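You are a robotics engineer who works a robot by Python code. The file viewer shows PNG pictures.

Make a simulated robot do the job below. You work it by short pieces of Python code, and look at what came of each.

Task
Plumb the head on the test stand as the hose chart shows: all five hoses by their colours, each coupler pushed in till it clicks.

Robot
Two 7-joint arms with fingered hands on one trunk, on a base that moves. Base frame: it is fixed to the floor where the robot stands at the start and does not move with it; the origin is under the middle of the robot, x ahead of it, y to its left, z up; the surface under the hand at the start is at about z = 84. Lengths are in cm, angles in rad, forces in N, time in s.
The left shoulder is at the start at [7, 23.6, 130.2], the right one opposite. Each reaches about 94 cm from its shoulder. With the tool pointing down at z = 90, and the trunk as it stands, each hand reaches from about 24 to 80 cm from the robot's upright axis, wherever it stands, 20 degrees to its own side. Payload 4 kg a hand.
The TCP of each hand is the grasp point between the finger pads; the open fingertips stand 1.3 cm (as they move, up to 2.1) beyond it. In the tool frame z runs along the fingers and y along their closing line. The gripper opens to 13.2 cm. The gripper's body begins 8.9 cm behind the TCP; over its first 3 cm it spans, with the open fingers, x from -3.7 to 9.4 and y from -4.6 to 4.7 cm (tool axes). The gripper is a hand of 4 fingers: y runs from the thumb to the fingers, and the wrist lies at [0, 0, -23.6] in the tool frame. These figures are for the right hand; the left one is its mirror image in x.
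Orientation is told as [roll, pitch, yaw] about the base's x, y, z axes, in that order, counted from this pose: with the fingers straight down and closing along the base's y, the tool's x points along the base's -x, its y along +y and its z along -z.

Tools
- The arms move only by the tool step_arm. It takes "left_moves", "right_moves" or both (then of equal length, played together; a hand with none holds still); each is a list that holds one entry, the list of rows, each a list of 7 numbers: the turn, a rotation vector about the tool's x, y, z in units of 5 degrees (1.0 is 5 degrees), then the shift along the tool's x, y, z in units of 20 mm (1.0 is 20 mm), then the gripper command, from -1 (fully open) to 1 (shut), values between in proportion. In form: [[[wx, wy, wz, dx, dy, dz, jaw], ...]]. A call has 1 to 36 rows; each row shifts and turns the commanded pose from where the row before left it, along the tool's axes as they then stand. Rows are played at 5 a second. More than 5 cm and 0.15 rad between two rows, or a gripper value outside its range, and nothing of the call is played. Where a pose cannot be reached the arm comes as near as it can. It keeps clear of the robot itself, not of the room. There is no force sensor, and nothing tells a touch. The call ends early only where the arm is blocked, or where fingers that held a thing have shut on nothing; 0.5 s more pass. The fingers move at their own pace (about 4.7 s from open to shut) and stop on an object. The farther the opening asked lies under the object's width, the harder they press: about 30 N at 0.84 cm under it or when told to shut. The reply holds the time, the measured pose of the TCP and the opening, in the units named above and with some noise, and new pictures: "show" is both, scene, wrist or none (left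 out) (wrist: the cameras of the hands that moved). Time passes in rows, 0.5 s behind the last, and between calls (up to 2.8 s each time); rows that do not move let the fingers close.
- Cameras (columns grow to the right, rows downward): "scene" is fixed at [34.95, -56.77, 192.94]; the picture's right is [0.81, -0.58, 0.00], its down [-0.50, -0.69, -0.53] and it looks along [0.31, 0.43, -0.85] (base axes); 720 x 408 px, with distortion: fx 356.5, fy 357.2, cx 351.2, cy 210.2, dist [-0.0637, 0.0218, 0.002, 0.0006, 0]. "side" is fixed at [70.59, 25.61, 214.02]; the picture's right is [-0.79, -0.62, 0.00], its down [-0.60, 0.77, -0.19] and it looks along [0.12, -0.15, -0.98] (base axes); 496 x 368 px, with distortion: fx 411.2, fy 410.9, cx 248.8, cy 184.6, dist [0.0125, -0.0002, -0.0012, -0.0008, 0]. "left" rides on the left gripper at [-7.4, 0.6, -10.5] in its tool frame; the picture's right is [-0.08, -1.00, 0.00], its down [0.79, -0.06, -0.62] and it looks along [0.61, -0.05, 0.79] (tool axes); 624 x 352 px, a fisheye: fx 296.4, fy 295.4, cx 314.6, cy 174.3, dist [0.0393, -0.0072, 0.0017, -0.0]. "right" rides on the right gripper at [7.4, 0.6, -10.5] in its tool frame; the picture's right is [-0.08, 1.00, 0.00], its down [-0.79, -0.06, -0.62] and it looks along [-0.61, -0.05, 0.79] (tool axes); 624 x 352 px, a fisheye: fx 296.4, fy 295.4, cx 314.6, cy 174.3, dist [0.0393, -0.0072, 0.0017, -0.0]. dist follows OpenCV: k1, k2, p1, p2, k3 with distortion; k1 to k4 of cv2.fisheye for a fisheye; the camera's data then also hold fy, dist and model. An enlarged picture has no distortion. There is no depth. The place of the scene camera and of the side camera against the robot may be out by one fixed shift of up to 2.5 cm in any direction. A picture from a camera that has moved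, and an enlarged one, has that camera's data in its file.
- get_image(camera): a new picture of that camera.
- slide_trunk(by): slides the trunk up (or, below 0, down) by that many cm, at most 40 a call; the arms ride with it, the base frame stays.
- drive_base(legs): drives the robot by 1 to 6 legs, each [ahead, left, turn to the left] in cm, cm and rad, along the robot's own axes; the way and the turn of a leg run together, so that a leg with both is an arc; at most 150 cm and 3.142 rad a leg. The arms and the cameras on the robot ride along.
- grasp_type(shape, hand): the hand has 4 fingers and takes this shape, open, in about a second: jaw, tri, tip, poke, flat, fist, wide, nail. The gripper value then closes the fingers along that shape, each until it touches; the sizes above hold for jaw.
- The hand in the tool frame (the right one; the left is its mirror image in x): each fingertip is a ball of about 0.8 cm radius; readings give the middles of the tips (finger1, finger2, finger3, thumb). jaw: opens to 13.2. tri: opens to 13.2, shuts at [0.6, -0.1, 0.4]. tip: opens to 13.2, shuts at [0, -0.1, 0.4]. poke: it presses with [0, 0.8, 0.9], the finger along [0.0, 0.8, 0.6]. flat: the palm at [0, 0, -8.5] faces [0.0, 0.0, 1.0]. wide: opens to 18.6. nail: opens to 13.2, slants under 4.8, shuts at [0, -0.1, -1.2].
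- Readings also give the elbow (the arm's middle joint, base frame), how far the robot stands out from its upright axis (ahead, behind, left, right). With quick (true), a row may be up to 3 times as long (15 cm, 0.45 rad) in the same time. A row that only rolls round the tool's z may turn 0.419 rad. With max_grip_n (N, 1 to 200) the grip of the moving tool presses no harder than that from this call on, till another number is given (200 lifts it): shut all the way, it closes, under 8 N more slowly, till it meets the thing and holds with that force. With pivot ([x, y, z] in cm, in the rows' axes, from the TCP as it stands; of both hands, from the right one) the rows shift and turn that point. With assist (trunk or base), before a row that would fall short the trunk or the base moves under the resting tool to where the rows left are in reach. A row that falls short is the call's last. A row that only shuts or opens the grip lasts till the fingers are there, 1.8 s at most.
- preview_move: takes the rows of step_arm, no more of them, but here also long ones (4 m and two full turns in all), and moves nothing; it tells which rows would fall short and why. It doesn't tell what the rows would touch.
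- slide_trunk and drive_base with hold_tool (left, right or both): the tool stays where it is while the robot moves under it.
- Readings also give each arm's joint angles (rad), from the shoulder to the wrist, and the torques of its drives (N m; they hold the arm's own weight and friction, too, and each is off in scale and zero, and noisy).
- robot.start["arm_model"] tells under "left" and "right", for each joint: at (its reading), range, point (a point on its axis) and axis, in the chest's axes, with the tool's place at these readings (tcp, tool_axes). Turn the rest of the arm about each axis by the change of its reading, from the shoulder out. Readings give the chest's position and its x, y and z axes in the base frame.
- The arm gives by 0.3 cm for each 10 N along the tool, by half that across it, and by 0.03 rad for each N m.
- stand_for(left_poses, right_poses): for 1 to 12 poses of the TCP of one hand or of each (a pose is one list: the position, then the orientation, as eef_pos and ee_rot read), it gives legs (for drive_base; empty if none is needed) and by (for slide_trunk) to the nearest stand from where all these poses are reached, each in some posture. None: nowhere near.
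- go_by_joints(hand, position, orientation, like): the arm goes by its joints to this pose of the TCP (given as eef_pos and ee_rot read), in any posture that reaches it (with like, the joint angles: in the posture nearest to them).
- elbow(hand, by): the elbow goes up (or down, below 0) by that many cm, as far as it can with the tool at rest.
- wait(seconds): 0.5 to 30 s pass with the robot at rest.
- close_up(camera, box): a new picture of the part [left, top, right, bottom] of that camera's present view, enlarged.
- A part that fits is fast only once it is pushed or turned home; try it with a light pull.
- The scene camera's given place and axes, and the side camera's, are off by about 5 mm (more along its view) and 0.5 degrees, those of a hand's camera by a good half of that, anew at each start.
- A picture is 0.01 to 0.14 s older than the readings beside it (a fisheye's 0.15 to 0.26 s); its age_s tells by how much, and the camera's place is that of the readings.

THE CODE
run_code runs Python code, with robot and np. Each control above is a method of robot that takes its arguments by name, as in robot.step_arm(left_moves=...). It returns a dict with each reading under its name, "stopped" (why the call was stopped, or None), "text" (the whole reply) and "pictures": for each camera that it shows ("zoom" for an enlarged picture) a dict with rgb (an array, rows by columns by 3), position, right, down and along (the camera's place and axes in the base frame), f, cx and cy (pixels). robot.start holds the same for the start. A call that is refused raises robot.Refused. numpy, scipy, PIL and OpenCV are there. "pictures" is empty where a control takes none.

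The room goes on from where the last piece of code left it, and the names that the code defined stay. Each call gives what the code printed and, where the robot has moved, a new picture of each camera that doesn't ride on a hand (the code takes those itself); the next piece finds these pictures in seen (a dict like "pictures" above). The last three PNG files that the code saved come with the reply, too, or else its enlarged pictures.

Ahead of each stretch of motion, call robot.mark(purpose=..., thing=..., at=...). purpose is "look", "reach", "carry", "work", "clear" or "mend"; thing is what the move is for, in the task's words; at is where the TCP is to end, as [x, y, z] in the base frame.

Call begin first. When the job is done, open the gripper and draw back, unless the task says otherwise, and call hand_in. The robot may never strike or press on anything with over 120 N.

Request:
begin()

```text
The code runs in /workdir/runs/start0.
time: 0.0
left_eef_pos: [44.08, 20.43, 118.13]
left_ee_rot: [0.001, 0.002, 0.0]
left_width: 13.19
left_shape: jaw
left_fingertips: [[-2.36, 7.38, 0.48], [0.02, 7.41, 0.52], [2.28, 7.39, 0.48], [-0.02, -7.55, 0.41]]
left_joint angles: [2.365, 0.733, -1.934, 2.087, -1.461, 0.59, -1.861]
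left_joint torques: [13.9, -3.94, 8.44, -4.33, 0.24, -0.22, -0.15]
left_elbow: [27.11, 44.71, 149.28]
right_eef_pos: [54.24, -14.13, 118.8]
right_ee_rot: [-0.001, 0.001, 0.0]
right_width: 13.21
right_shape: jaw
right_fingertips: [[2.35, 7.41, 0.48], [-0.04, 7.43, 0.49], [-2.3, 7.47, 0.47], [0.0, -7.57, 0.34]]
right_joint angles: [2.246, 0.422, -1.963, 1.62, -1.461, 0.6, 1.108]
right_joint torques: [20.0, -0.22, 6.43, -6.68, -0.06, 0.11, -0.07]
right_elbow: [33.78, -35.02, 149.68]
trunk travel left (down, up): [-78.1, 15.9]
robot x, y, heading: [-0.29, 0.29, 0.002]
stands out: [59.5, 28.8, 52.3, 42.9]
chest position: [0.39, 0.08, 130.2]
chest axes: [[1.0, 0.0, -0.0035], [0.0, 1.0, -0.0004], [0.0035, 0.0004, 1.0]]
at 0 s; pictures: scene, side
```

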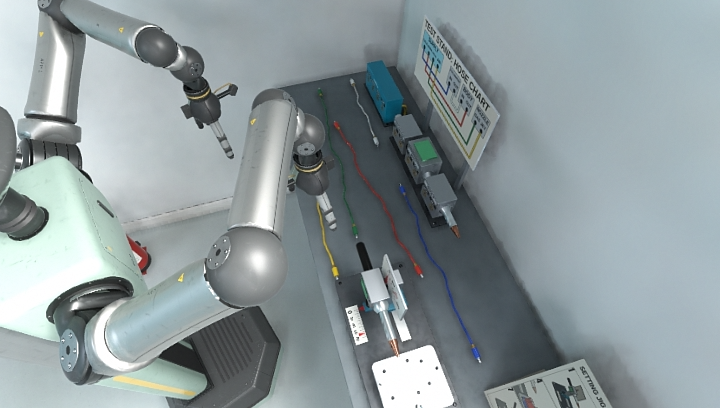

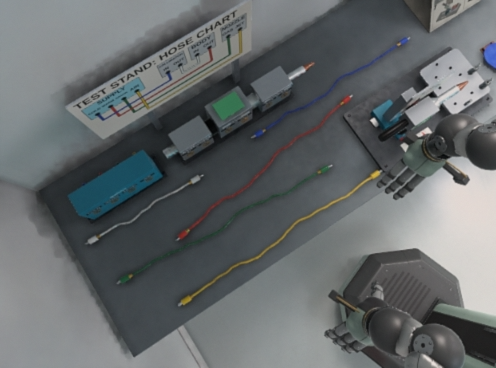

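```python
from PIL import Image
import os
def save(p,name,scale=1):
    im=Image.fromarray(np.asarray(p['rgb']).astype(np.uint8))
    if scale!=1: im=im.resize((int(im.width*scale),int(im.height*scale)),Image.LANCZOS)
    im.save(name)
r=robot.close_up(camera='side',box=[60,0,260,140]); z=r['pictures']['zoom']; print({k:v for k,v in z.items() if k!='rgb'}, z['rgb'].shape); save(z,'a.png')
r=robot.close_up(camera='scene',box=[400,0,520,180]); z=r['pictures']['zoom']; print({k:v for k,v in z.items() if k!='rgb'}, z['rgb'].shape); save(z,'b.png')
r=robot.close_up(camera='side',box=[55,130,215,260]); z=r['pictures']['zoom']; save(z,'c.png')
print(robot.start.keys()); print(robot.start['arm_model'])
```

```text
{'position': array([ 70.59,  25.61, 214.02]), 'right': array([-0.7883, -0.6153,  0.    ]), 'down': array([-0.6044,  0.7743, -0.1875]), 'along': array([ 0.1154, -0.1478, -0.9823]), 'f': 1023.5, 'cx': 467.9, 'cy': 459.7, 'age_s': 0.022} (369, 496, 3)
{'position': array([ 34.95, -56.77, 192.94]), 'right': array([ 0.811, -0.585,  0.   ]), 'down': array([-0.4965, -0.6883, -0.529 ]), 'along': array([ 0.3094,  0.429 , -0.8487]), 'f': 784.0, 'cx': 114.4, 'cy': 477.8, 'age_s': 0.027} (411, 720, 3)
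dict_keys(['stopped', 'text', 'time', 'left_eef_pos', 'left_ee_rot', 'left_width', 'left_shape', 'left_fingertips', 'left_joint angles', 'left_joint torques', 'left_elbow', 'right_eef_pos', 'right_ee_rot', 'right_width', 'right_shape', 'right_fingertips', 'right_joint angles', 'right_joint torques', 'right_elbow', 'trunk travel left (down, up)', 'robot x, y, heading', 'stands out', 'chest position', 'chest axes', 'pictures', 'arm_model'])
{'left': {'at': [2.3644, 0.73304, -1.93313, 2.08829, -1.46084, 0.58957, -1.86017], 'range': [[-1.15192, 2.96706], [-0.40143, 2.56563], [-2.56563, 2.56563], [0.03491, 2.51327], [-1.46608, 1.46608], [-2.00713, 2.00713], [-3.00197, 3.00197]], 'point': [[6.54, 16.17, 0.06], [6.54, 23.5, 0.06], [11.96, 30.47, 5.6], [26.75, 44.55, 19.16], [38.86, 19.1, 18.41], [43.08, 20.36, 11.91], [43.12, 20.36, 6.41]], 'axis': [[0.0, -1.0, -0.0004], [-0.7153, -0.0003, 0.6988], [-0.5193, -0.6689, -0.5319], [0.5031, 0.2637, -0.823], [-0.793, -0.2375, -0.5609], [-0.2862, 0.9582, -0.0012], [-0.0061, -0.0006, 1.0]], 'slides': [False, False, False, False, False, False, False], 'tcp': [43.23, 20.37, -11.72], 'tool_axes': [[-1.0, -0.0008, -0.0061], [-0.0008, 1.0, 0.0006], [0.0061, 0.0006, -1.0]]}, 'right': {'at': [2.24676, 0.4215, -1.96297, 1.61897, -1.46084, 0.60057, 1.10916], 'range': [[-1.15192, 2.96706], [-0.40143, 2.56563], [-2.56563, 2.56563], [0.03491, 2.51327], [-1.46608, 1.46608], [-2.00713, 2.00713], [-3.00197, 3.00197]], 'point': [[6.54, -16.28, 0.04], [6.54, -23.6, 0.04], [13.94, -27.87, 6.01], [32.88, -35.18, 19.76], [49.18, -12.18, 19.12], [53.19, -14.16, 12.67], [53.22, -14.16, 7.17]], 'axis': [[0.0, -1.0, -0.0004], [0.6283, 0.0003, -0.7779], [0.7098, -0.4094, 0.5732], [-0.459, 0.3484, 0.8173], [0.7348, -0.3683, 0.5696], [0.4461, 0.895, 0.0033], [0.0063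, 0.0005, -1.0]], 'slides': [False, False, False, False, False, False, False], 'tcp': [53.34, -14.15, -10.97], 'tool_axes': [[-1.0, 0.0007, -0.0063], [0.0007, 1.0, 0.0005], [0.0063, 0.0005, -1.0]]}}
at 0 s; pictures: a.png, b.png, c.png
```

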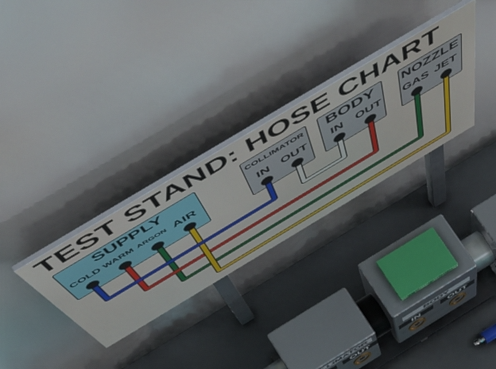

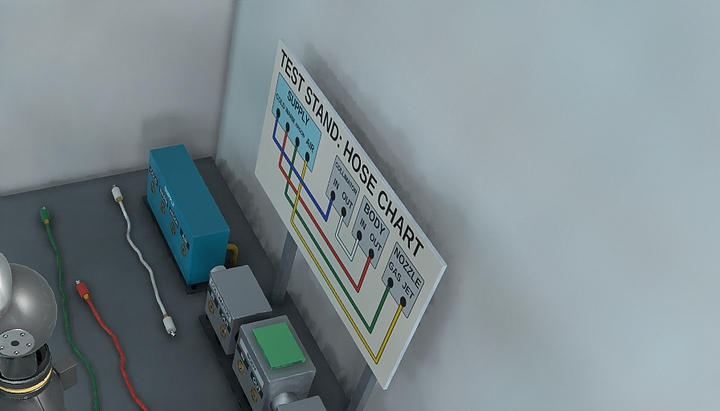

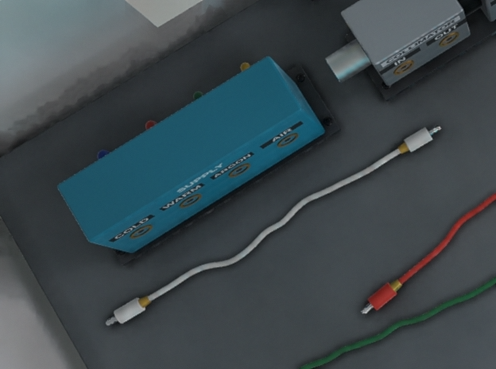

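```python
def cu(cam,box,name=None,scale=2):
    r=robot.close_up(camera=cam,box=box); z=r['pictures']['zoom']
    if name: save(z,name,scale)
    return z
z1=cu('side',[85,170,175,235],'a.png')
z2=cu('side',[160,95,260,170],'b.png')
z3=cu('side',[230,50,325,125],'c.png')
```

```text
at 0 s; pictures: a.png, b.png, c.png
```

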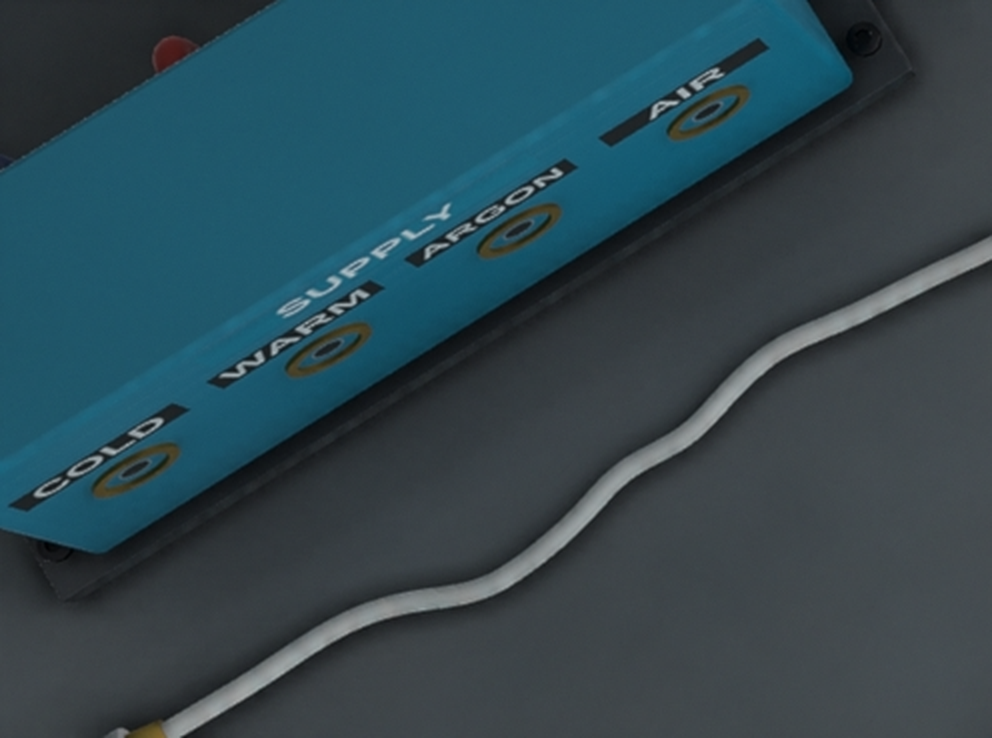

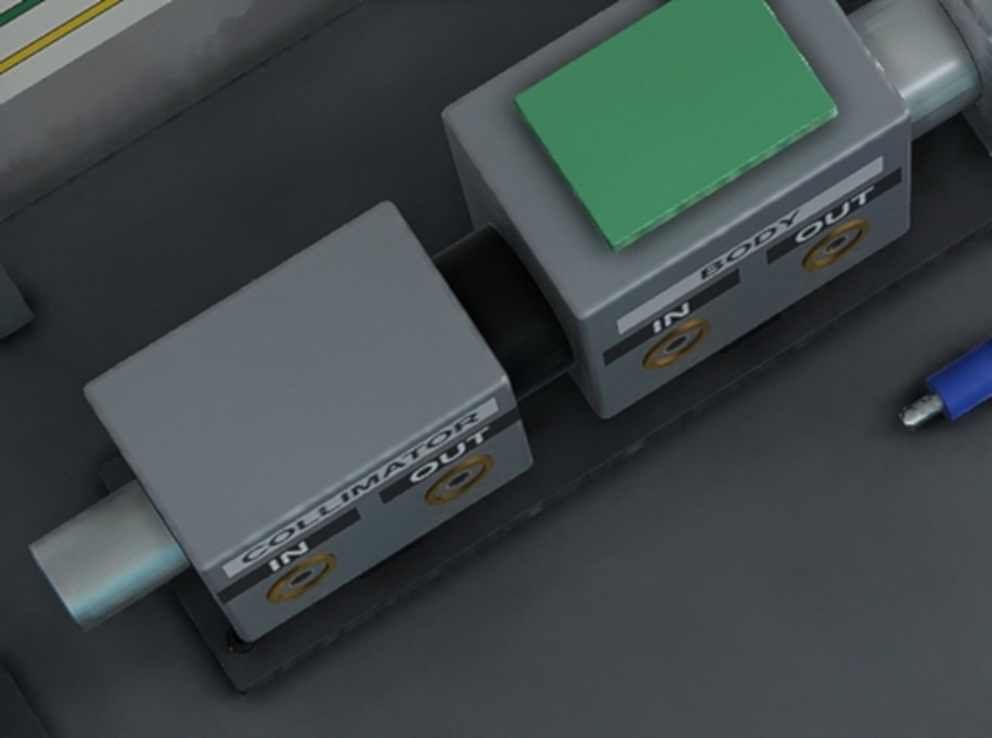

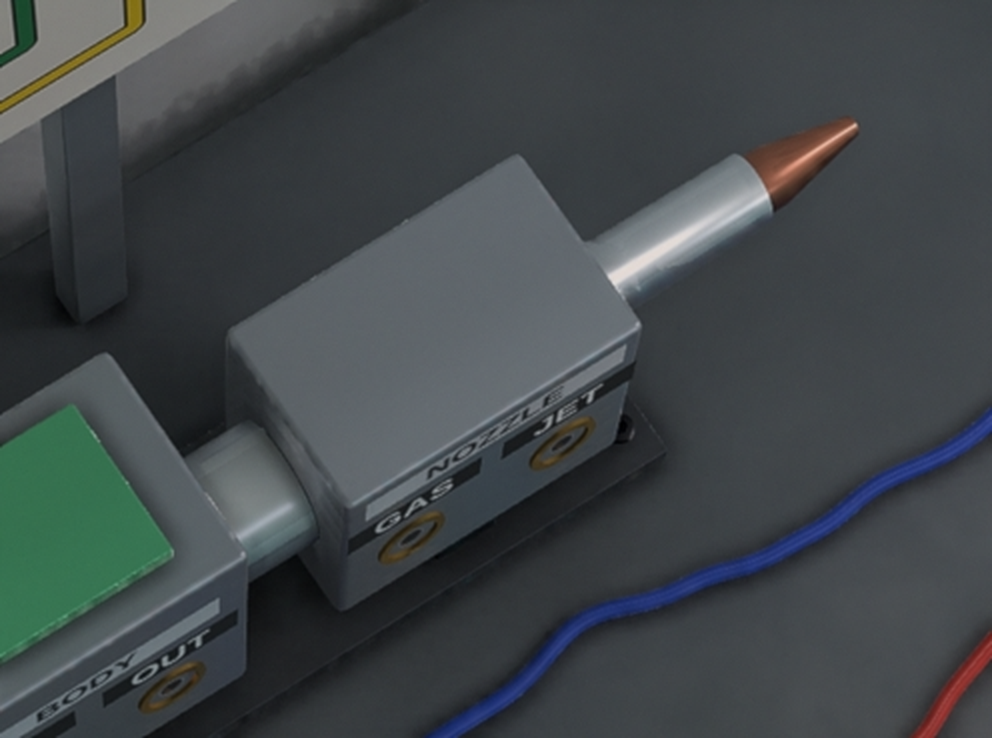

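```python
for c,n in (('left','a.png'),('right','b.png')):
    r=robot.get_image(camera=c); p=r['pictures'][c]; save(p,n,2); print({k:v for k,v in p.items() if k!='rgb'})
r=robot.get_image(camera='side'); p=r['pictures']['side']; save(p,'c.png',2.5);print({k:v for k,v in p.items() if k!='rgb'})
```

```text
{'position': array([ 51.43,  20.96, 128.64]), 'right': array([ 7.70e-02, -9.97e-01,  2.00e-04]), 'down': array([-0.7848, -0.0606,  0.6169]), 'along': array([-0.615 , -0.0477, -0.7871]), 'f': 296.4, 'cx': 314.6, 'cy': 174.3, 'fy': 295.4, 'dist': array([ 0.0393, -0.0072,  0.0017, -0.    ]), 'model': 'fisheye', 'age_s': 0.181}
{'position': array([ 46.65, -13.41, 129.39]), 'right': array([ 7.840e-02,  9.969e-01, -7.000e-04]), 'down': array([ 0.7852, -0.0613,  0.6161]), 'along': array([ 0.6142, -0.0489, -0.7876]), 'f': 296.4, 'cx': 314.6, 'cy': 174.3, 'fy': 295.4, 'dist': array([ 0.0393, -0.0072,  0.0017, -0.    ]), 'model': 'fisheye', 'age_s': 0.208}
{'position': array([ 70.59,  25.61, 214.02]), 'right': array([-0.7883, -0.6153,  0.    ]), 'down': array([-0.6044,  0.7743, -0.1875]), 'along': array([ 0.1154, -0.1478, -0.9823]), 'f': 411.2, 'cx': 248.8, 'cy': 184.6, 'fy': 410.9, 'dist': array([ 0.0125, -0.0002, -0.0012, -0.0008,  0.    ]), 'model': 'radial', 'age_s': 0.022}
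at 0 s; pictures: a.png, b.png, c.png
```

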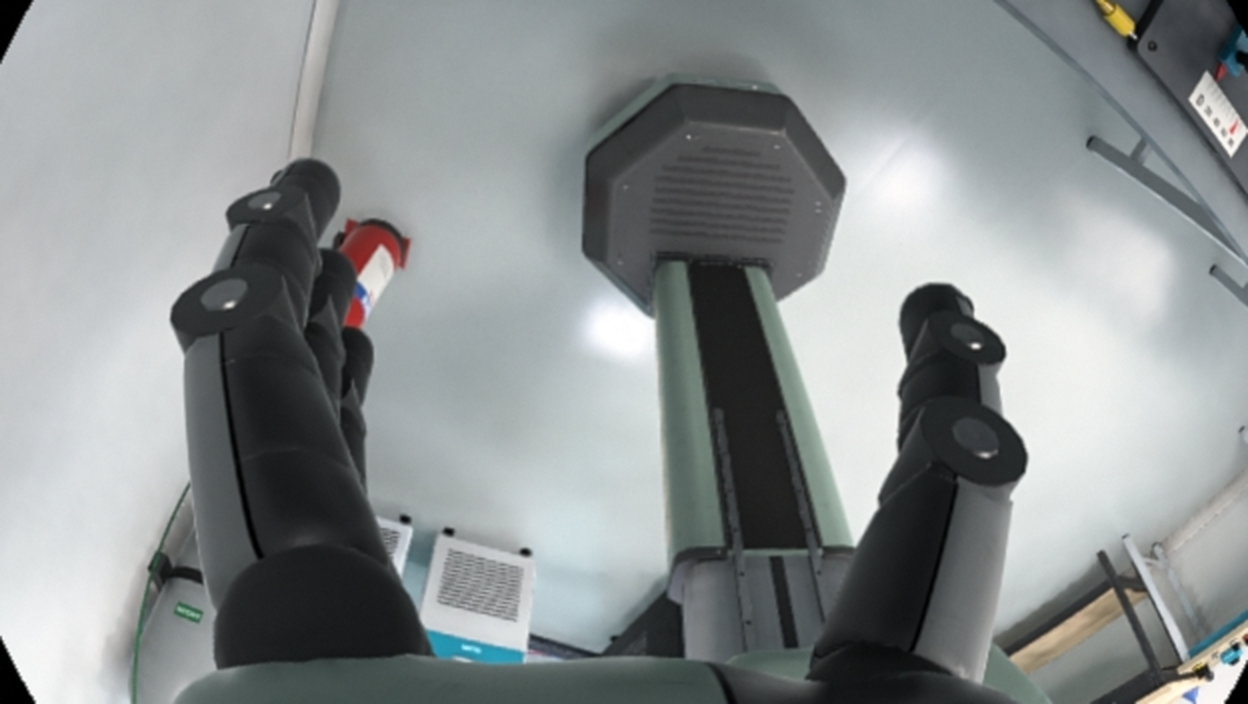

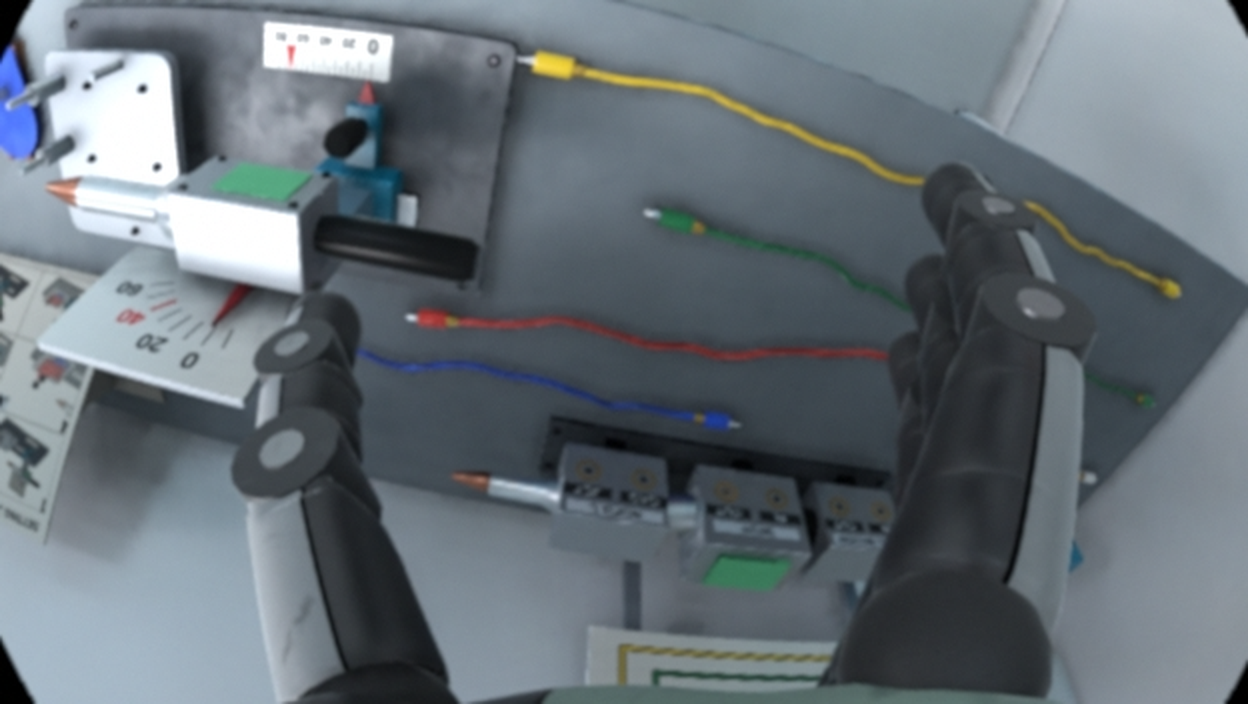

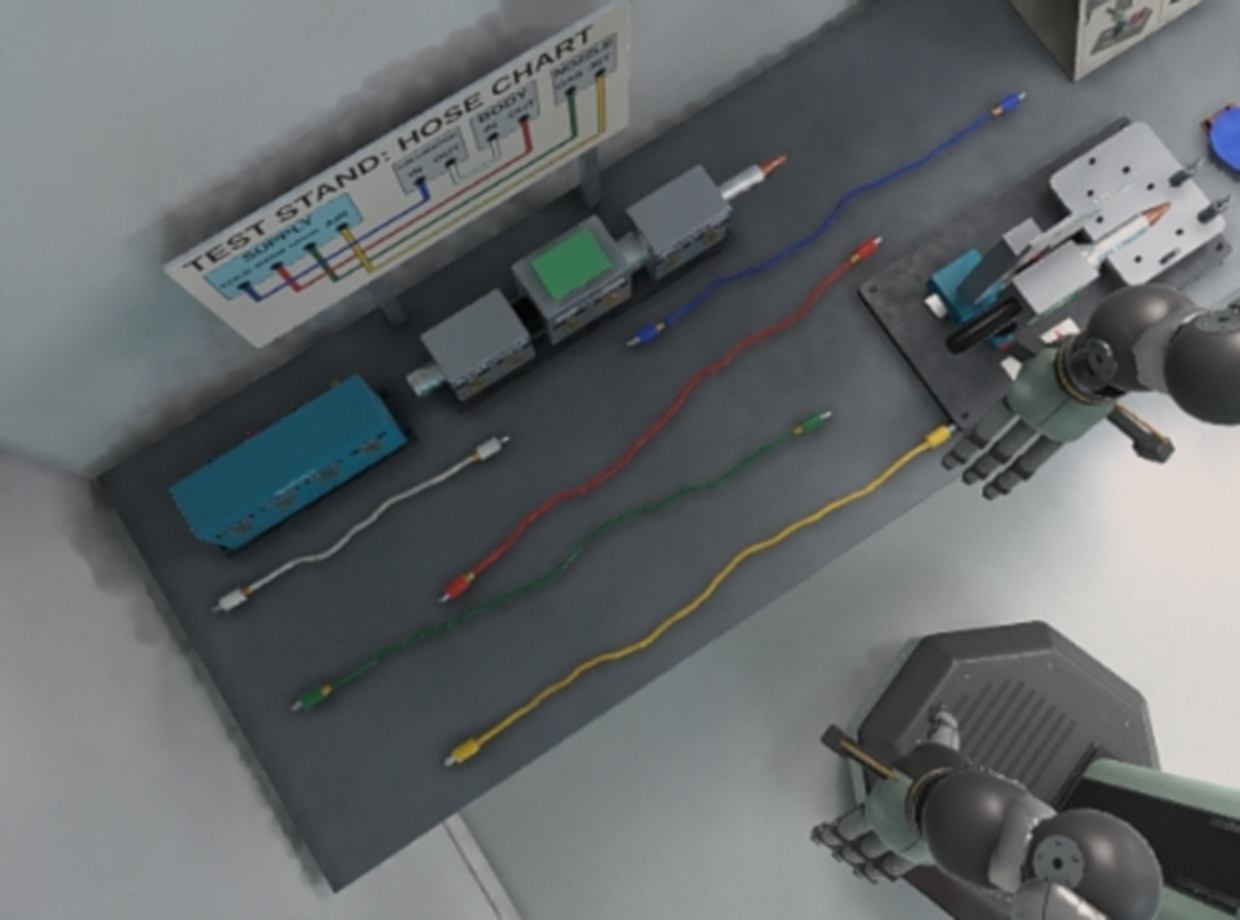

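```python
import cv2
from scipy.spatial.transform import Rotation as Rot
np.set_printoptions(precision=2,suppress=True,linewidth=160)
def ray(p,u,v):
    f=p['f']; fy=p.get('fy',f); K=np.array([[f,0,p['cx']],[0,fy,p['cy']],[0,0,1.]])
    pt=np.array([[[u,v]]],float)
    if p.get('model')=='fisheye': x,y=cv2.fisheye.undistortPoints(pt,K,np.array(p['dist'],float))[0,0]
    elif p.get('dist') is not None: x,y=cv2.undistortPoints(pt,K,np.array(p['dist'],float))[0,0]
    else: x,y=(u-p['cx'])/f,(v-p['cy'])/fy
    d=np.array(p['right'])*x+np.array(p['down'])*y+np.array(p['along'])
    return np.array(p['position'],float),d/np.linalg.norm(d)
def proj(p,X):
    X=np.atleast_2d(np.array(X,float))-np.array(p['position'])
    M=np.array([p['right'],p['down'],p['along']]).T
    c=np.linalg.solve(M,X.T).T
    f=p['f']; fy=p.get('fy',f); K=np.array([[f,0,p['cx']],[0,fy,p['cy']],[0,0,1.]])
    if p.get('model')=='fisheye':
        r=np.hypot(c[:,0],c[:,1]); th=np.arctan2(r,c[:,2]); k=p['dist']; td=th*(1+k[0]*th**2+k[1]*th**4+k[2]*th**6+k[3]*th**8)
        s=td/np.maximum(r,1e-9); o=np.c_[f*c[:,0]*s+p['cx'],fy*c[:,1]*s+p['cy']]
    elif p.get('dist') is not None: o=cv2.projectPoints(c,np.zeros(3),np.zeros(3),K,np.array(p['dist'],float))[0][:,0]
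    else: o=np.c_[f*c[:,0]/c[:,2]+p['cx'],fy*c[:,1]/c[:,2]+p['cy']]
    return o if len(o)>1 else o[0]
def onz(p,u,v,z):
    o,d=ray(p,u,v); return o+d*(z-o[2])/d[2]
def tri(rays):
    A=np.zeros((3,3)); b=np.zeros(3)
    for o,d in rays:
        M=np.eye(3)-np.outer(d,d); A+=M; b+=M@o
    X=np.linalg.solve(A,b)
    return X,[round(float(np.linalg.norm(np.cross(X-o,d))),2) for o,d in rays]
def s2(u,v,s=2): return (u+0.5)/s-0.5,(v+0.5)/s-0.5
side0=robot.get_image(camera='side')['pictures']['side']; scene0=robot.get_image(camera='scene')['pictures']['scene']; right0=robot.get_image(camera='right')['pictures']['right']
y1=cu('scene',[340,60,440,125],'a.png')
y2=cu('scene',[360,115,460,180],'b.png')
y3=cu('scene',[380,170,480,240],'c.png')
for z in (z1,z2,z3,y1,y2,y3): print(z['f'],z['cx'],z['cy'],z['rgb'].shape)
```

```text
2275.2 903.8 85.2 (369, 496, 3)
2022.2 438.3 440.3 (369, 496, 3)
2026.5 106.5 662.2 (369, 496, 3)
2188.8 118.1 936.1 (411, 720, 3)
2220.6 -10.0 599.1 (411, 720, 3)
2080.6 -103.4 236.9 (411, 720, 3)
at 0 s; pictures: a.png, b.png, c.png
```

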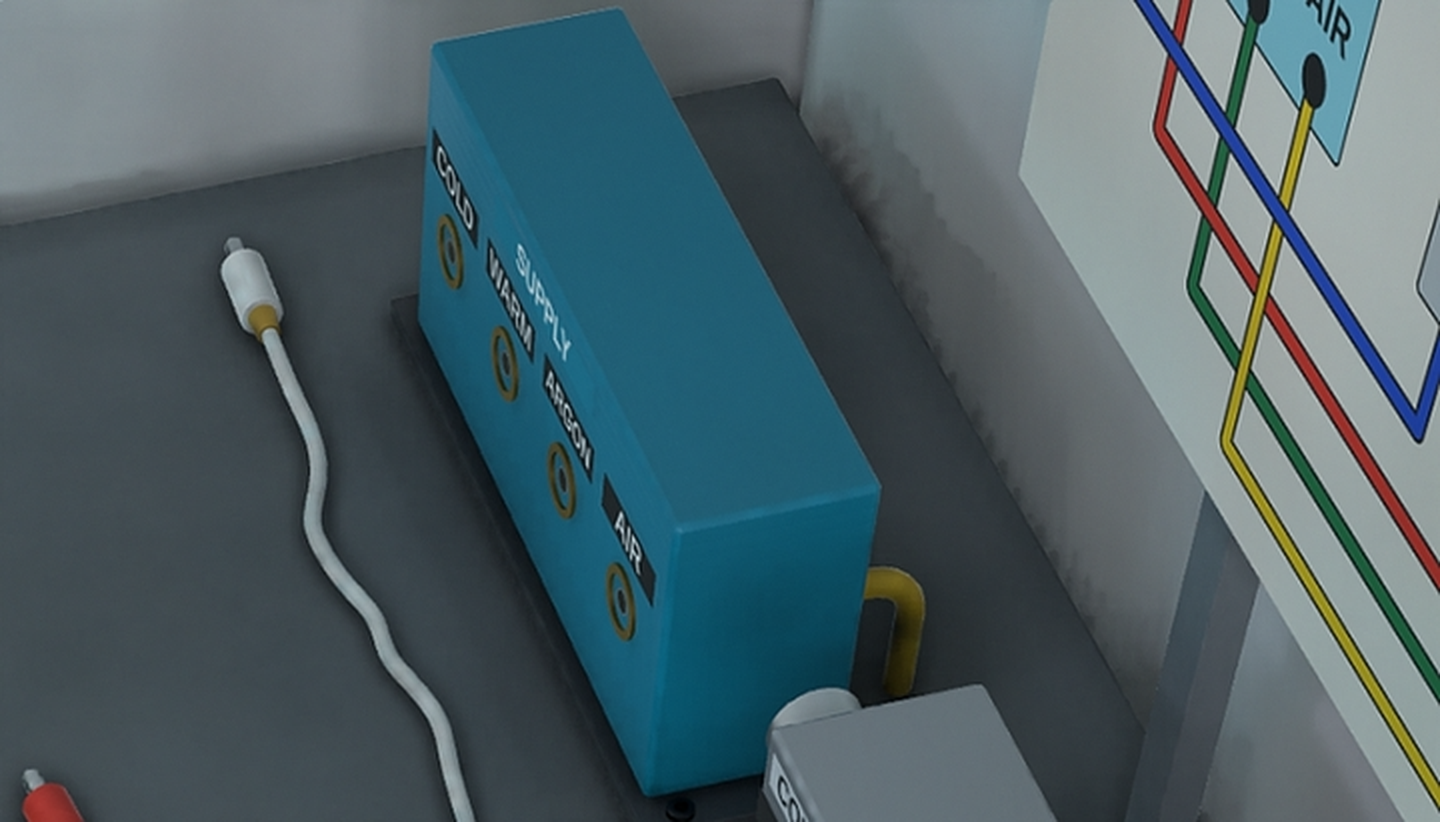

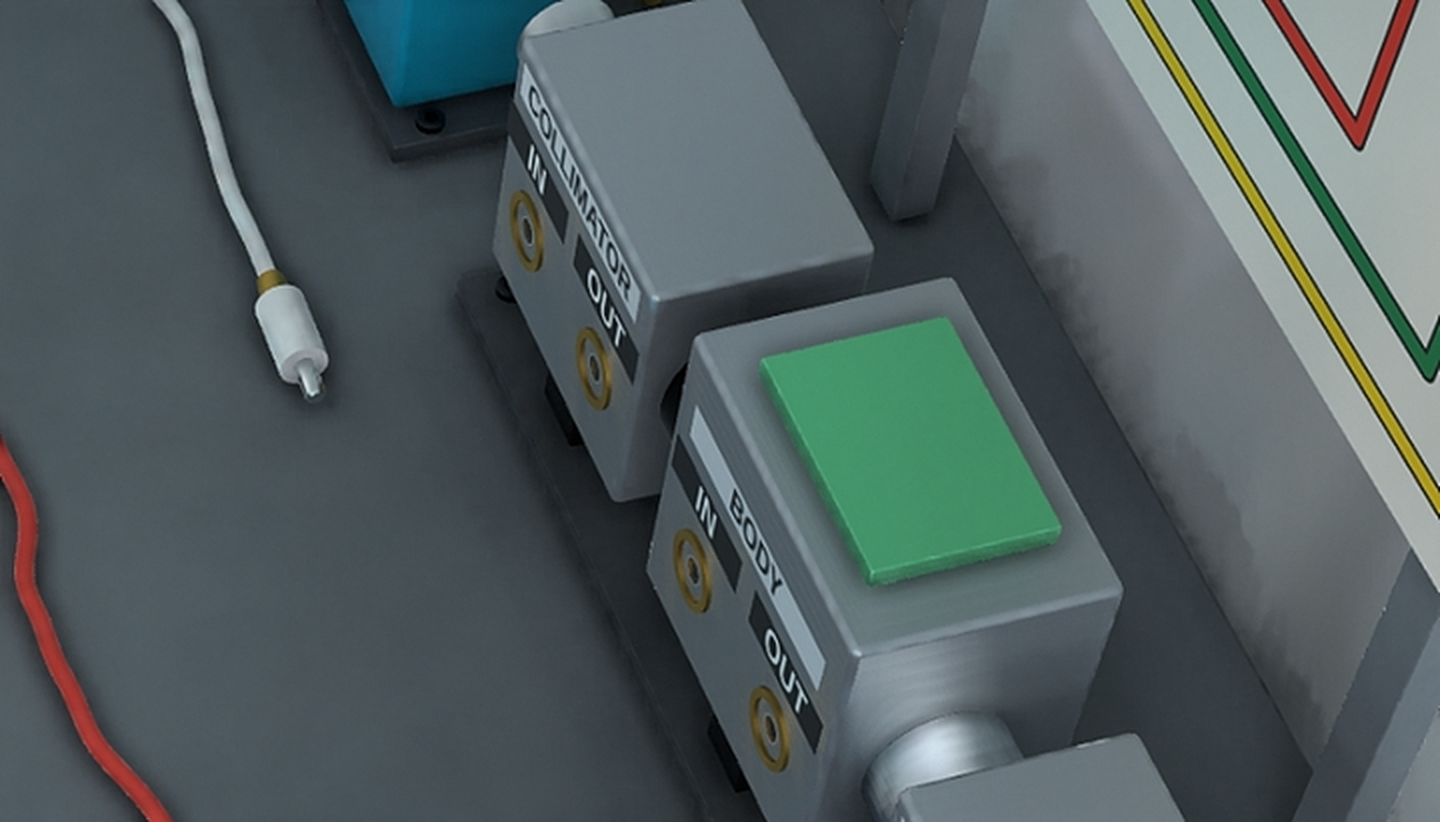

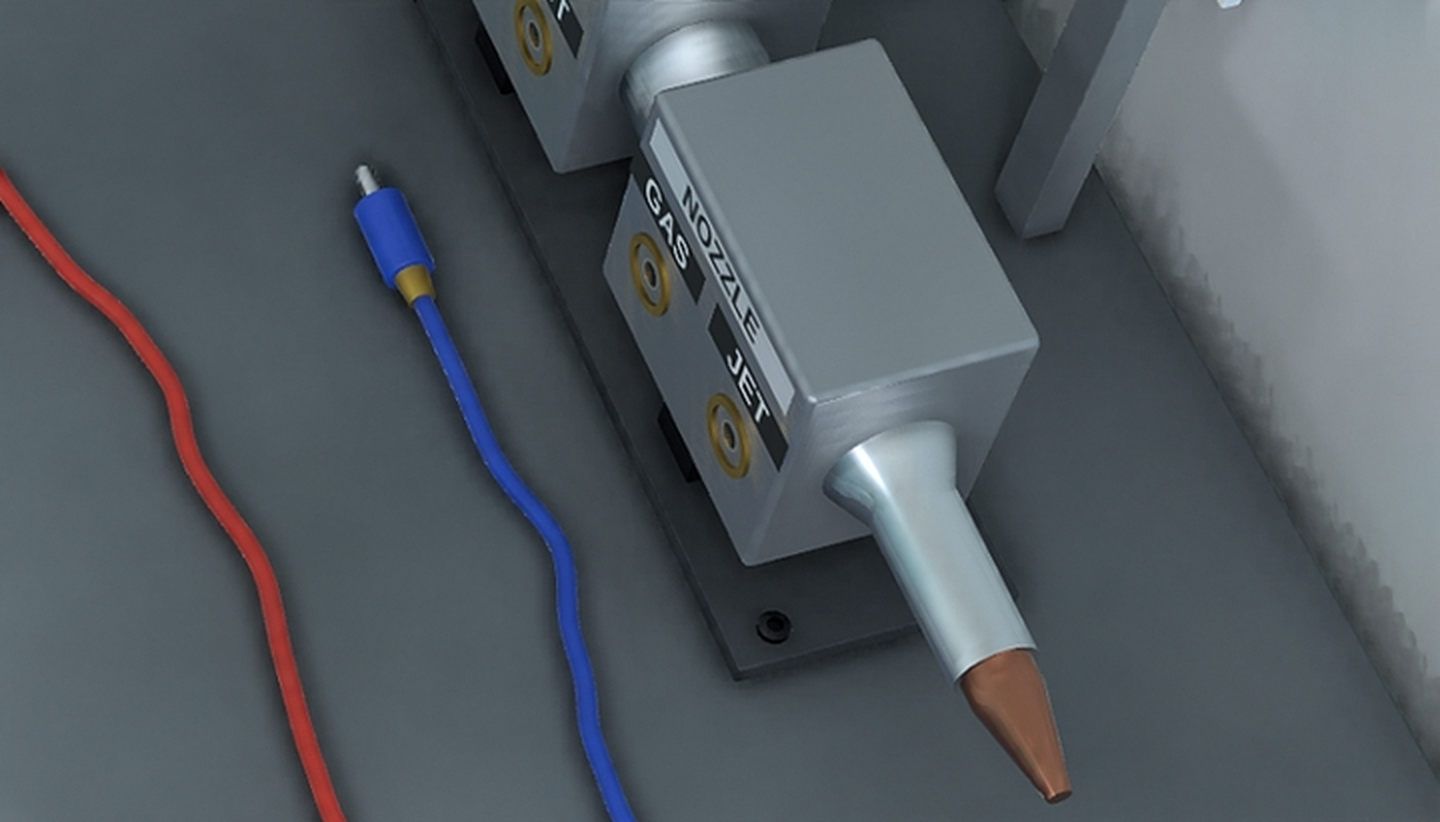

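```python
obs={'COLD':((z1,136,470),(y1,451,252)),'WARM':((z1,328,349),(y1,505,364)),'ARGON':((z1,518,230),(y1,562,480)),'AIR':((z1,708,112),(y1,621,601)),
'CIN':((z2,302,578),(y2,527,230)),'COUT':((z2,459,479),(y2,594,368)),'BIN':((z2,676,344),(y2,693,571)),'BOUT':((z2,836,244),(y2,770,729)),
'GAS':((z3,411,537),(y3,650,274)),'JET':((z3,562,443),(y3,729,435)),
'wtipR':None}
P0={}
for k,o in obs.items():
    if o is None: continue
    X,e=tri([ray(p,*s2(u,v)) for p,u,v in o]); P0[k]=X; print(k,X,e)
ks=list(P0)
for a,b in zip(ks,ks[1:]): print(a,b,P0[b]-P0[a],np.linalg.norm(P0[b]-P0[a]))
# with right cam
rp={'JET':(589,469),'GAS':(643,478),'BOUT':(726,492),'BIN':(776,498),'COUT':(839,506),'CIN':(880,511)}
for k,(u,v) in rp.items():
    print(k,proj(right0,P0[k])*2+.5,(u,v), tri([ray(right0,*s2(u,v)),ray(obs[k][0][0],*s2(*obs[k][0][1:]))]))
print('blue tip',tri([ray(z2,*s2(903,418)),ray(y3,*s2(362,169))]))
print('plate corner',tri([ray(z3,*s2(665,451)),ray(y3,*s2(735,673))]))
pts={'whiteL':(232,599),'whiteR':(488,448),'blueL':(647,334),'blueR':(1008,104),'redL':(458,586),'redR':(866,249),'greenL':(312,697),'greenR':(812,423),'yelL':(463,750),'yelR':(937,437),'cornerFL':(335,890),'cornerBL':(92,480),'edgeF':(950,490),'jig1':(862,286),'jig2':(958,428)}
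for k,(u,v) in pts.items(): print(k,onz(side0,*s2(u,v,2.5),85))
```

```text
COLD [114.23  40.93  95.62] [0.15, 0.15]
WARM [112.4   35.47  95.45] [0.11, 0.11]
ARGON [110.58  30.    95.3 ] [0.08, 0.08]
AIR [108.7   24.48  95.18] [0.06, 0.06]
CIN [104.16  11.05  94.87] [0.0, 0.0]
COUT [102.36   5.68  94.74] [0.05, 0.05]
BIN [99.83 -1.81 94.54] [0.08, 0.08]
BOUT [97.92 -7.39 94.48] [0.11, 0.11]
GAS [ 95.06 -15.86  94.28] [0.16, 0.16]
JET [ 93.22 -21.26  94.23] [0.18, 0.18]
COLD WARM [-1.82 -5.46 -0.17] 5.7591272763961845
WARM ARGON [-1.82 -5.47 -0.16] 5.7650796241480835
ARGON AIR [-1.88 -5.52 -0.11] 5.8274417646366725
AIR CIN [ -4.55 -13.43  -0.31] 14.186387473737021
CIN COUT [-1.8  -5.37 -0.13] 5.6616731495038275
COUT BIN [-2.53 -7.49 -0.2 ] 7.910302124537523
BIN BOUT [-1.91 -5.58 -0.06] 5.902531350060432
BOUT GAS [-2.86 -8.47 -0.2 ] 8.938533692866455
GAS JET [-1.85 -5.4  -0.05] 5.704543039229208
JET [587.29 505.83] (589, 469) (array([ 94.09, -22.31,  89.21]), [0.96, 0.96])
GAS [643.57 514.95] (643, 478) (array([ 95.93, -16.72,  89.29]), [0.94, 0.94])
BOUT [727.57 527.62] (726, 492) (array([98.68, -7.83, 89.78]), [0.95, 0.95])
BIN [779.07 534.01] (776, 498) (array([100.62,  -2.08,  89.71]), [0.95, 0.95])
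COUT [842.87 541.57] (839, 506) (array([103.15,   5.7 ,  89.87]), [0.97, 0.97])
CIN [884.54 545.73] (880, 511) (array([104.97,  11.25,  89.99]), [0.95, 0.95])
blue tip (array([93.76, -5.56, 89.02]), [0.21, 0.21])
plate corner (array([ 91.37, -25.33,  88.42]), [0.31, 0.31])
whiteL [113.35  49.75  85.  ]
whiteR [100.49  15.35  85.  ]
blueL [93.76 -9.23 85.  ]
blueR [ 74.91 -65.34  85.  ]
redL [92.27 31.26 85.  ]
redR [ 78.01 -36.43  85.  ]
greenL [97.68 52.62 85.  ]
greenR [ 69.71 -12.84  85.  ]
yelL [79.13 46.12 85.  ]
yelR [ 55.98 -21.2   85.  ]
cornerFL [80.83 67.68 85.  ]
cornerBL [137.35  49.44  85.  ]
edgeF [ 50.75 -16.54  85.  ]
jig1 [ 75.43 -31.9   85.  ]
jig2 [ 54.54 -23.83  85.  ]
at 0 s; pictures: none, as the robot has not moved
```

```python
w1=cu('right',[265,195,455,300],'a.png')
w2=cu('right',[190,90,380,200],'b.png')
w3=cu('right',[225,5,325,60],'c.png')
for z in (w1,w2,w3): print({k:v for k,v in z.items() if k!='rgb'})
```

```text
{'position': array([ 46.65, -13.41, 129.39]), 'right': array([ 0.08,  1.  , -0.  ]), 'down': array([ 0.79, -0.06,  0.62]), 'along': array([ 0.61, -0.05, -0.79]), 'f': 869.1, 'cx': 154.8, 'cy': 70.5, 'age_s': 0.208}
{'position': array([ 46.65, -13.41, 129.39]), 'right': array([ 0.08,  1.  , -0.  ]), 'down': array([ 0.79, -0.06,  0.62]), 'along': array([ 0.61, -0.05, -0.79]), 'f': 910.5, 'cx': 414.7, 'cy': 410.7, 'age_s': 0.208}
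{'position': array([ 46.65, -13.41, 129.39]), 'right': array([ 0.08,  1.  , -0.  ]), 'down': array([ 0.79, -0.06,  0.62]), 'along': array([ 0.61, -0.05, -0.79]), 'f': 1620.3, 'cx': 560.8, 'cy': 1171.8, 'age_s': 0.208}
at 0 s; pictures: a.png, b.png, c.png
```

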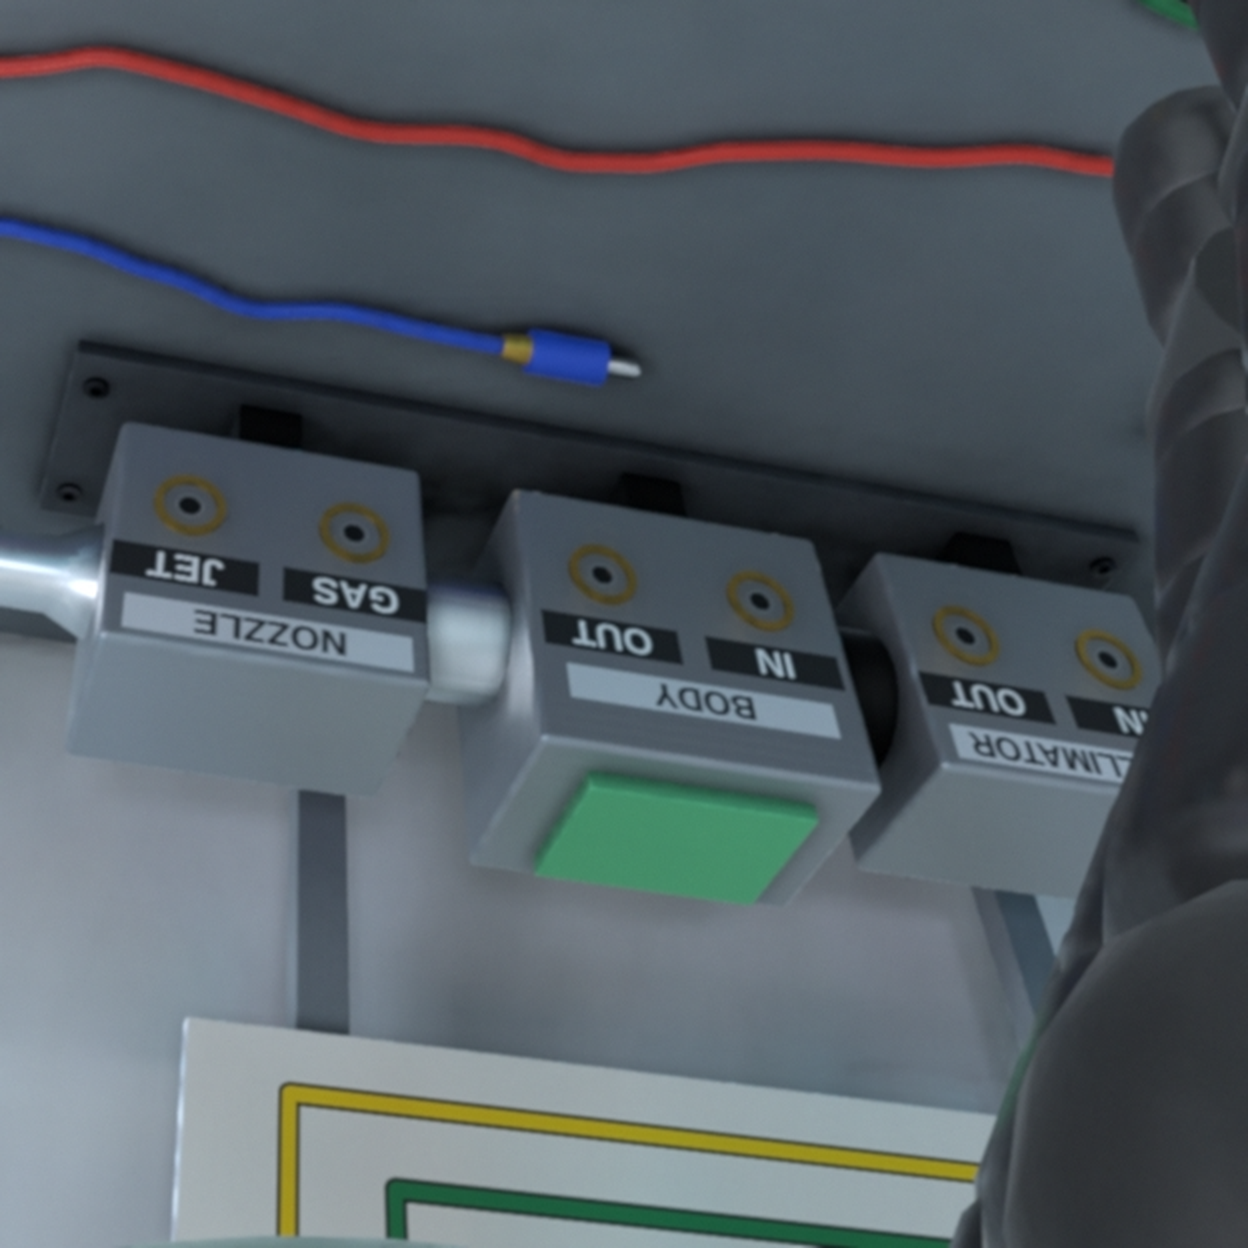

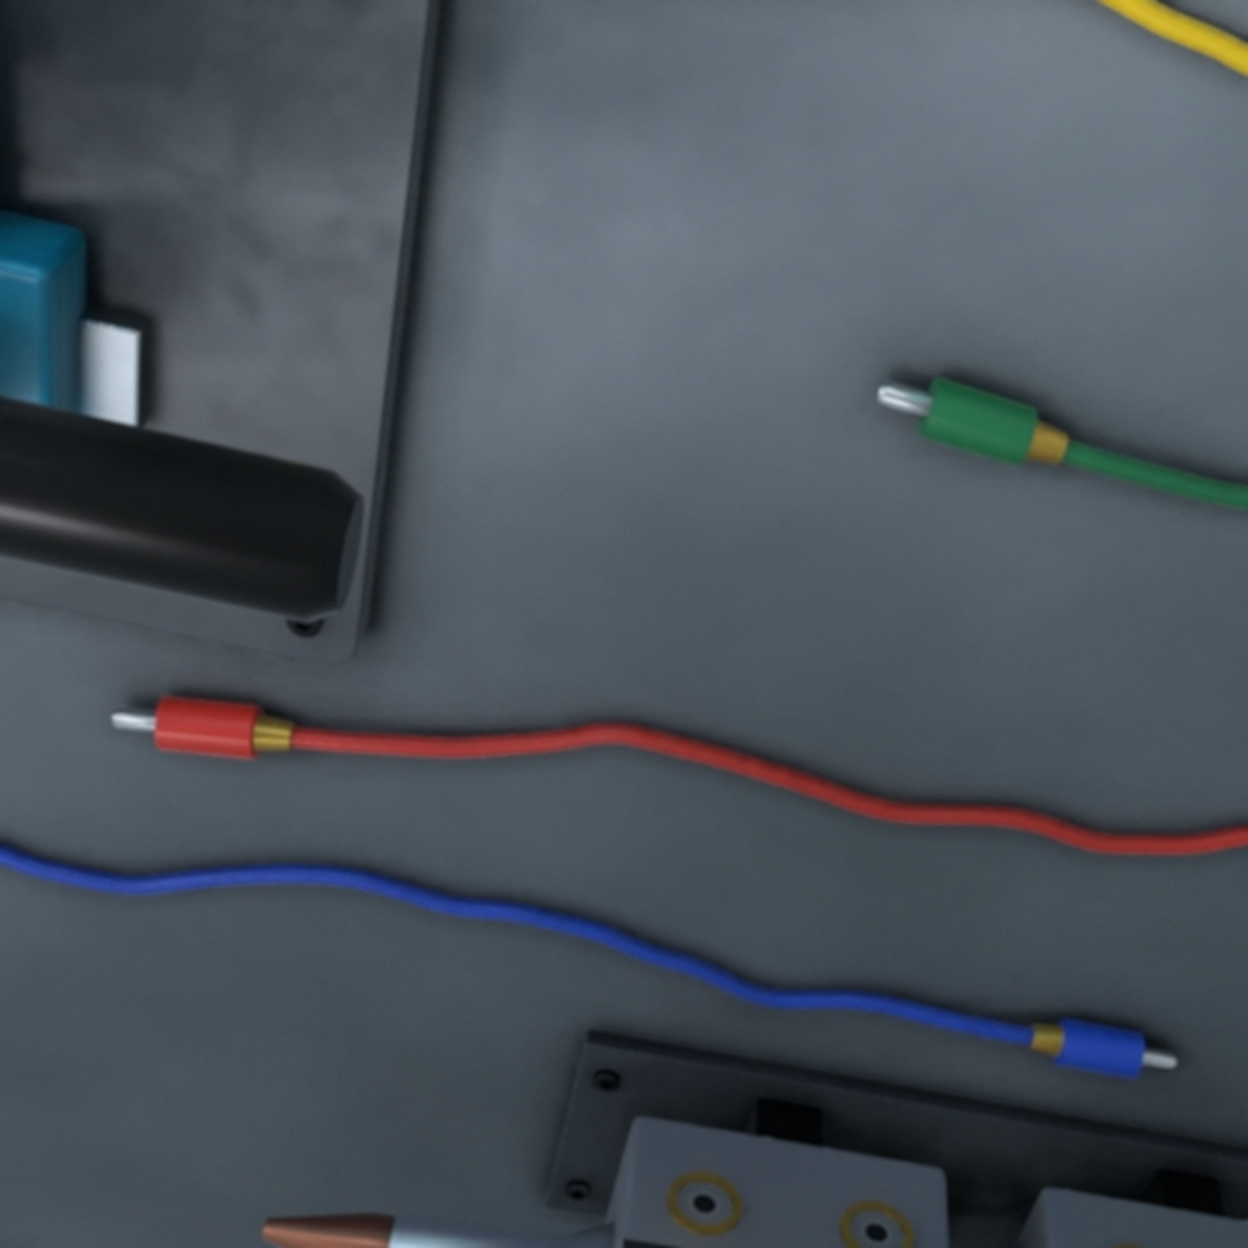

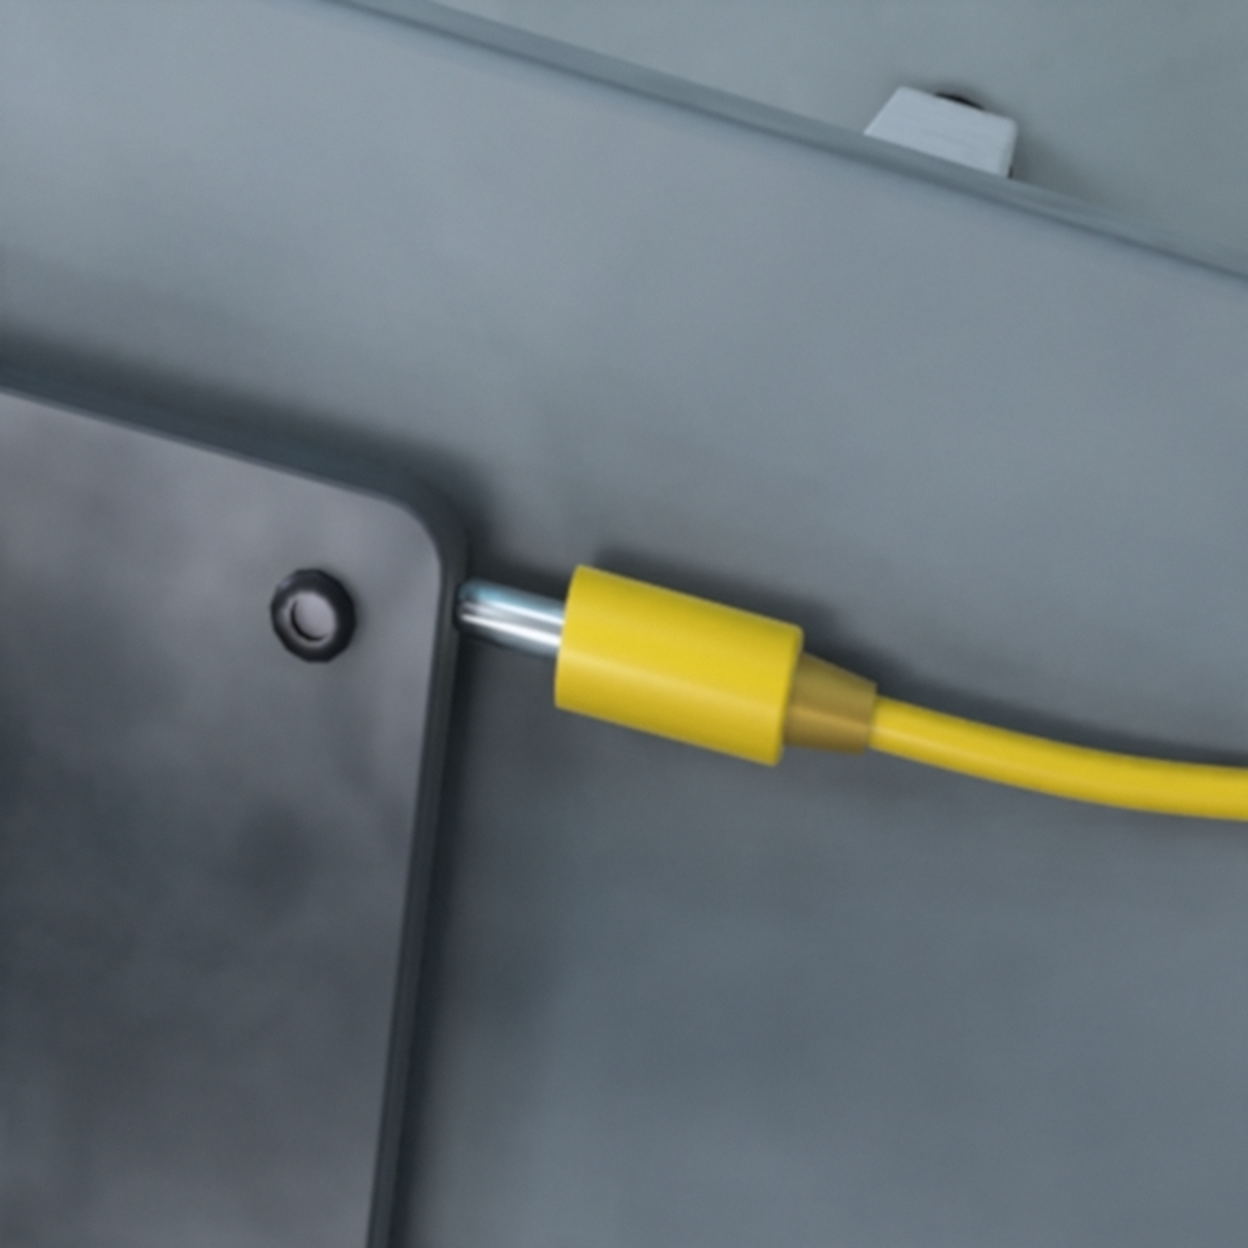

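```python
from PIL import ImageDraw
R0=np.diag([-1.,1,-1])
def rotm(rpy): return Rot.from_euler('xyz',rpy).as_matrix()@R0
def torpy(R): return Rot.from_matrix(R@R0).as_euler('xyz')
full={'side':side0,'scene':scene0}
def zoomat(cam,X,half=None,ref=None):
    ref=ref or (full[cam] if cam in full else robot.get_image(camera=cam)['pictures'][cam])
    H,W=ref['rgb'].shape[:2]
    u,v=proj(ref,X)
    if half is None: hw,hh=(W/12,H/12) if cam in full else (45,45)
    else: hw,hh=(half,half*H/W) if cam in full else (half,half)
    u=min(max(u,hw),W-hw); v=min(max(v,hh),H-hh)
    r=robot.close_up(camera=cam,box=[int(round(u-hw)),int(round(v-hh)),int(round(u+hw)),int(round(v+hh))]); z=r['pictures']['zoom']; z['cam']=cam
    return z
def draw(p,pts=(),name=None,scale=2,col=(255,0,255),lines=()):
    im=Image.fromarray(np.asarray(p['rgb']).astype(np.uint8)); im=im.resize((int(im.width*scale),int(im.height*scale)),Image.LANCZOS); d=ImageDraw.Draw(im)
    for X in pts:
        u,v=(proj(p,X)+.5)*scale-.5; d.line([u-6,v,u+6,v],fill=col); d.line([u,v-6,u,v+6],fill=col)
    for L in lines:
        q=(proj(p,L)+.5)*scale-.5; d.line([tuple(a) for a in q],fill=col)
    if name: im.save(name)
    return im
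st=robot.start
def tips(st,h): return np.array(st[h+'_eef_pos'])+np.array(st[h+'_fingertips'])@rotm(st[h+'_ee_rot']).T
TL,TR=tips(st,'left'),tips(st,'right')
h1=zoomat('side',TL.mean(0),55); h2=zoomat('side',TR[:3].mean(0),42); h3=zoomat('scene',TL.mean(0)); h4=zoomat('scene',TR.mean(0))
def vcat(ims,name,horizontal=False):
    if horizontal:
        o=Image.new('RGB',(sum(i.width for i in ims),max(i.height for i in ims))); x=0
        for i in ims: o.paste(i,(x,0)); x+=i.width
    else:
        o=Image.new('RGB',(max(i.width for i in ims),sum(i.height for i in ims))); y=0
        for i in ims: o.paste(i,(0,y)); y+=i.height
    if name: o.save(name)
    return o
draw(h1,TL,'a.png'); draw(h2,TR,'b.png'); vcat([draw(h3,TL,scale=1.5),draw(h4,TR,scale=1.5)],'c.png')
r=robot.get_image(camera='right'); print(r.keys()); print(r['text'])
for i in range(4):
    p=robot.get_image(camera='right')['pictures']['right']; print(p['position'].tolist(),p['along'].tolist())
```

```text
dict_keys(['stopped', 'text', 'taken', 'pictures'])
taken
[46.65, -13.41, 129.39] [0.6142, -0.0489, -0.7876]
[46.65, -13.41, 129.39] [0.6142, -0.0489, -0.7876]
[46.65, -13.41, 129.39] [0.6142, -0.0489, -0.7876]
[46.65, -13.41, 129.39] [0.6142, -0.0489, -0.7876]
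at 0 s; pictures: a.png, b.png, c.png
```

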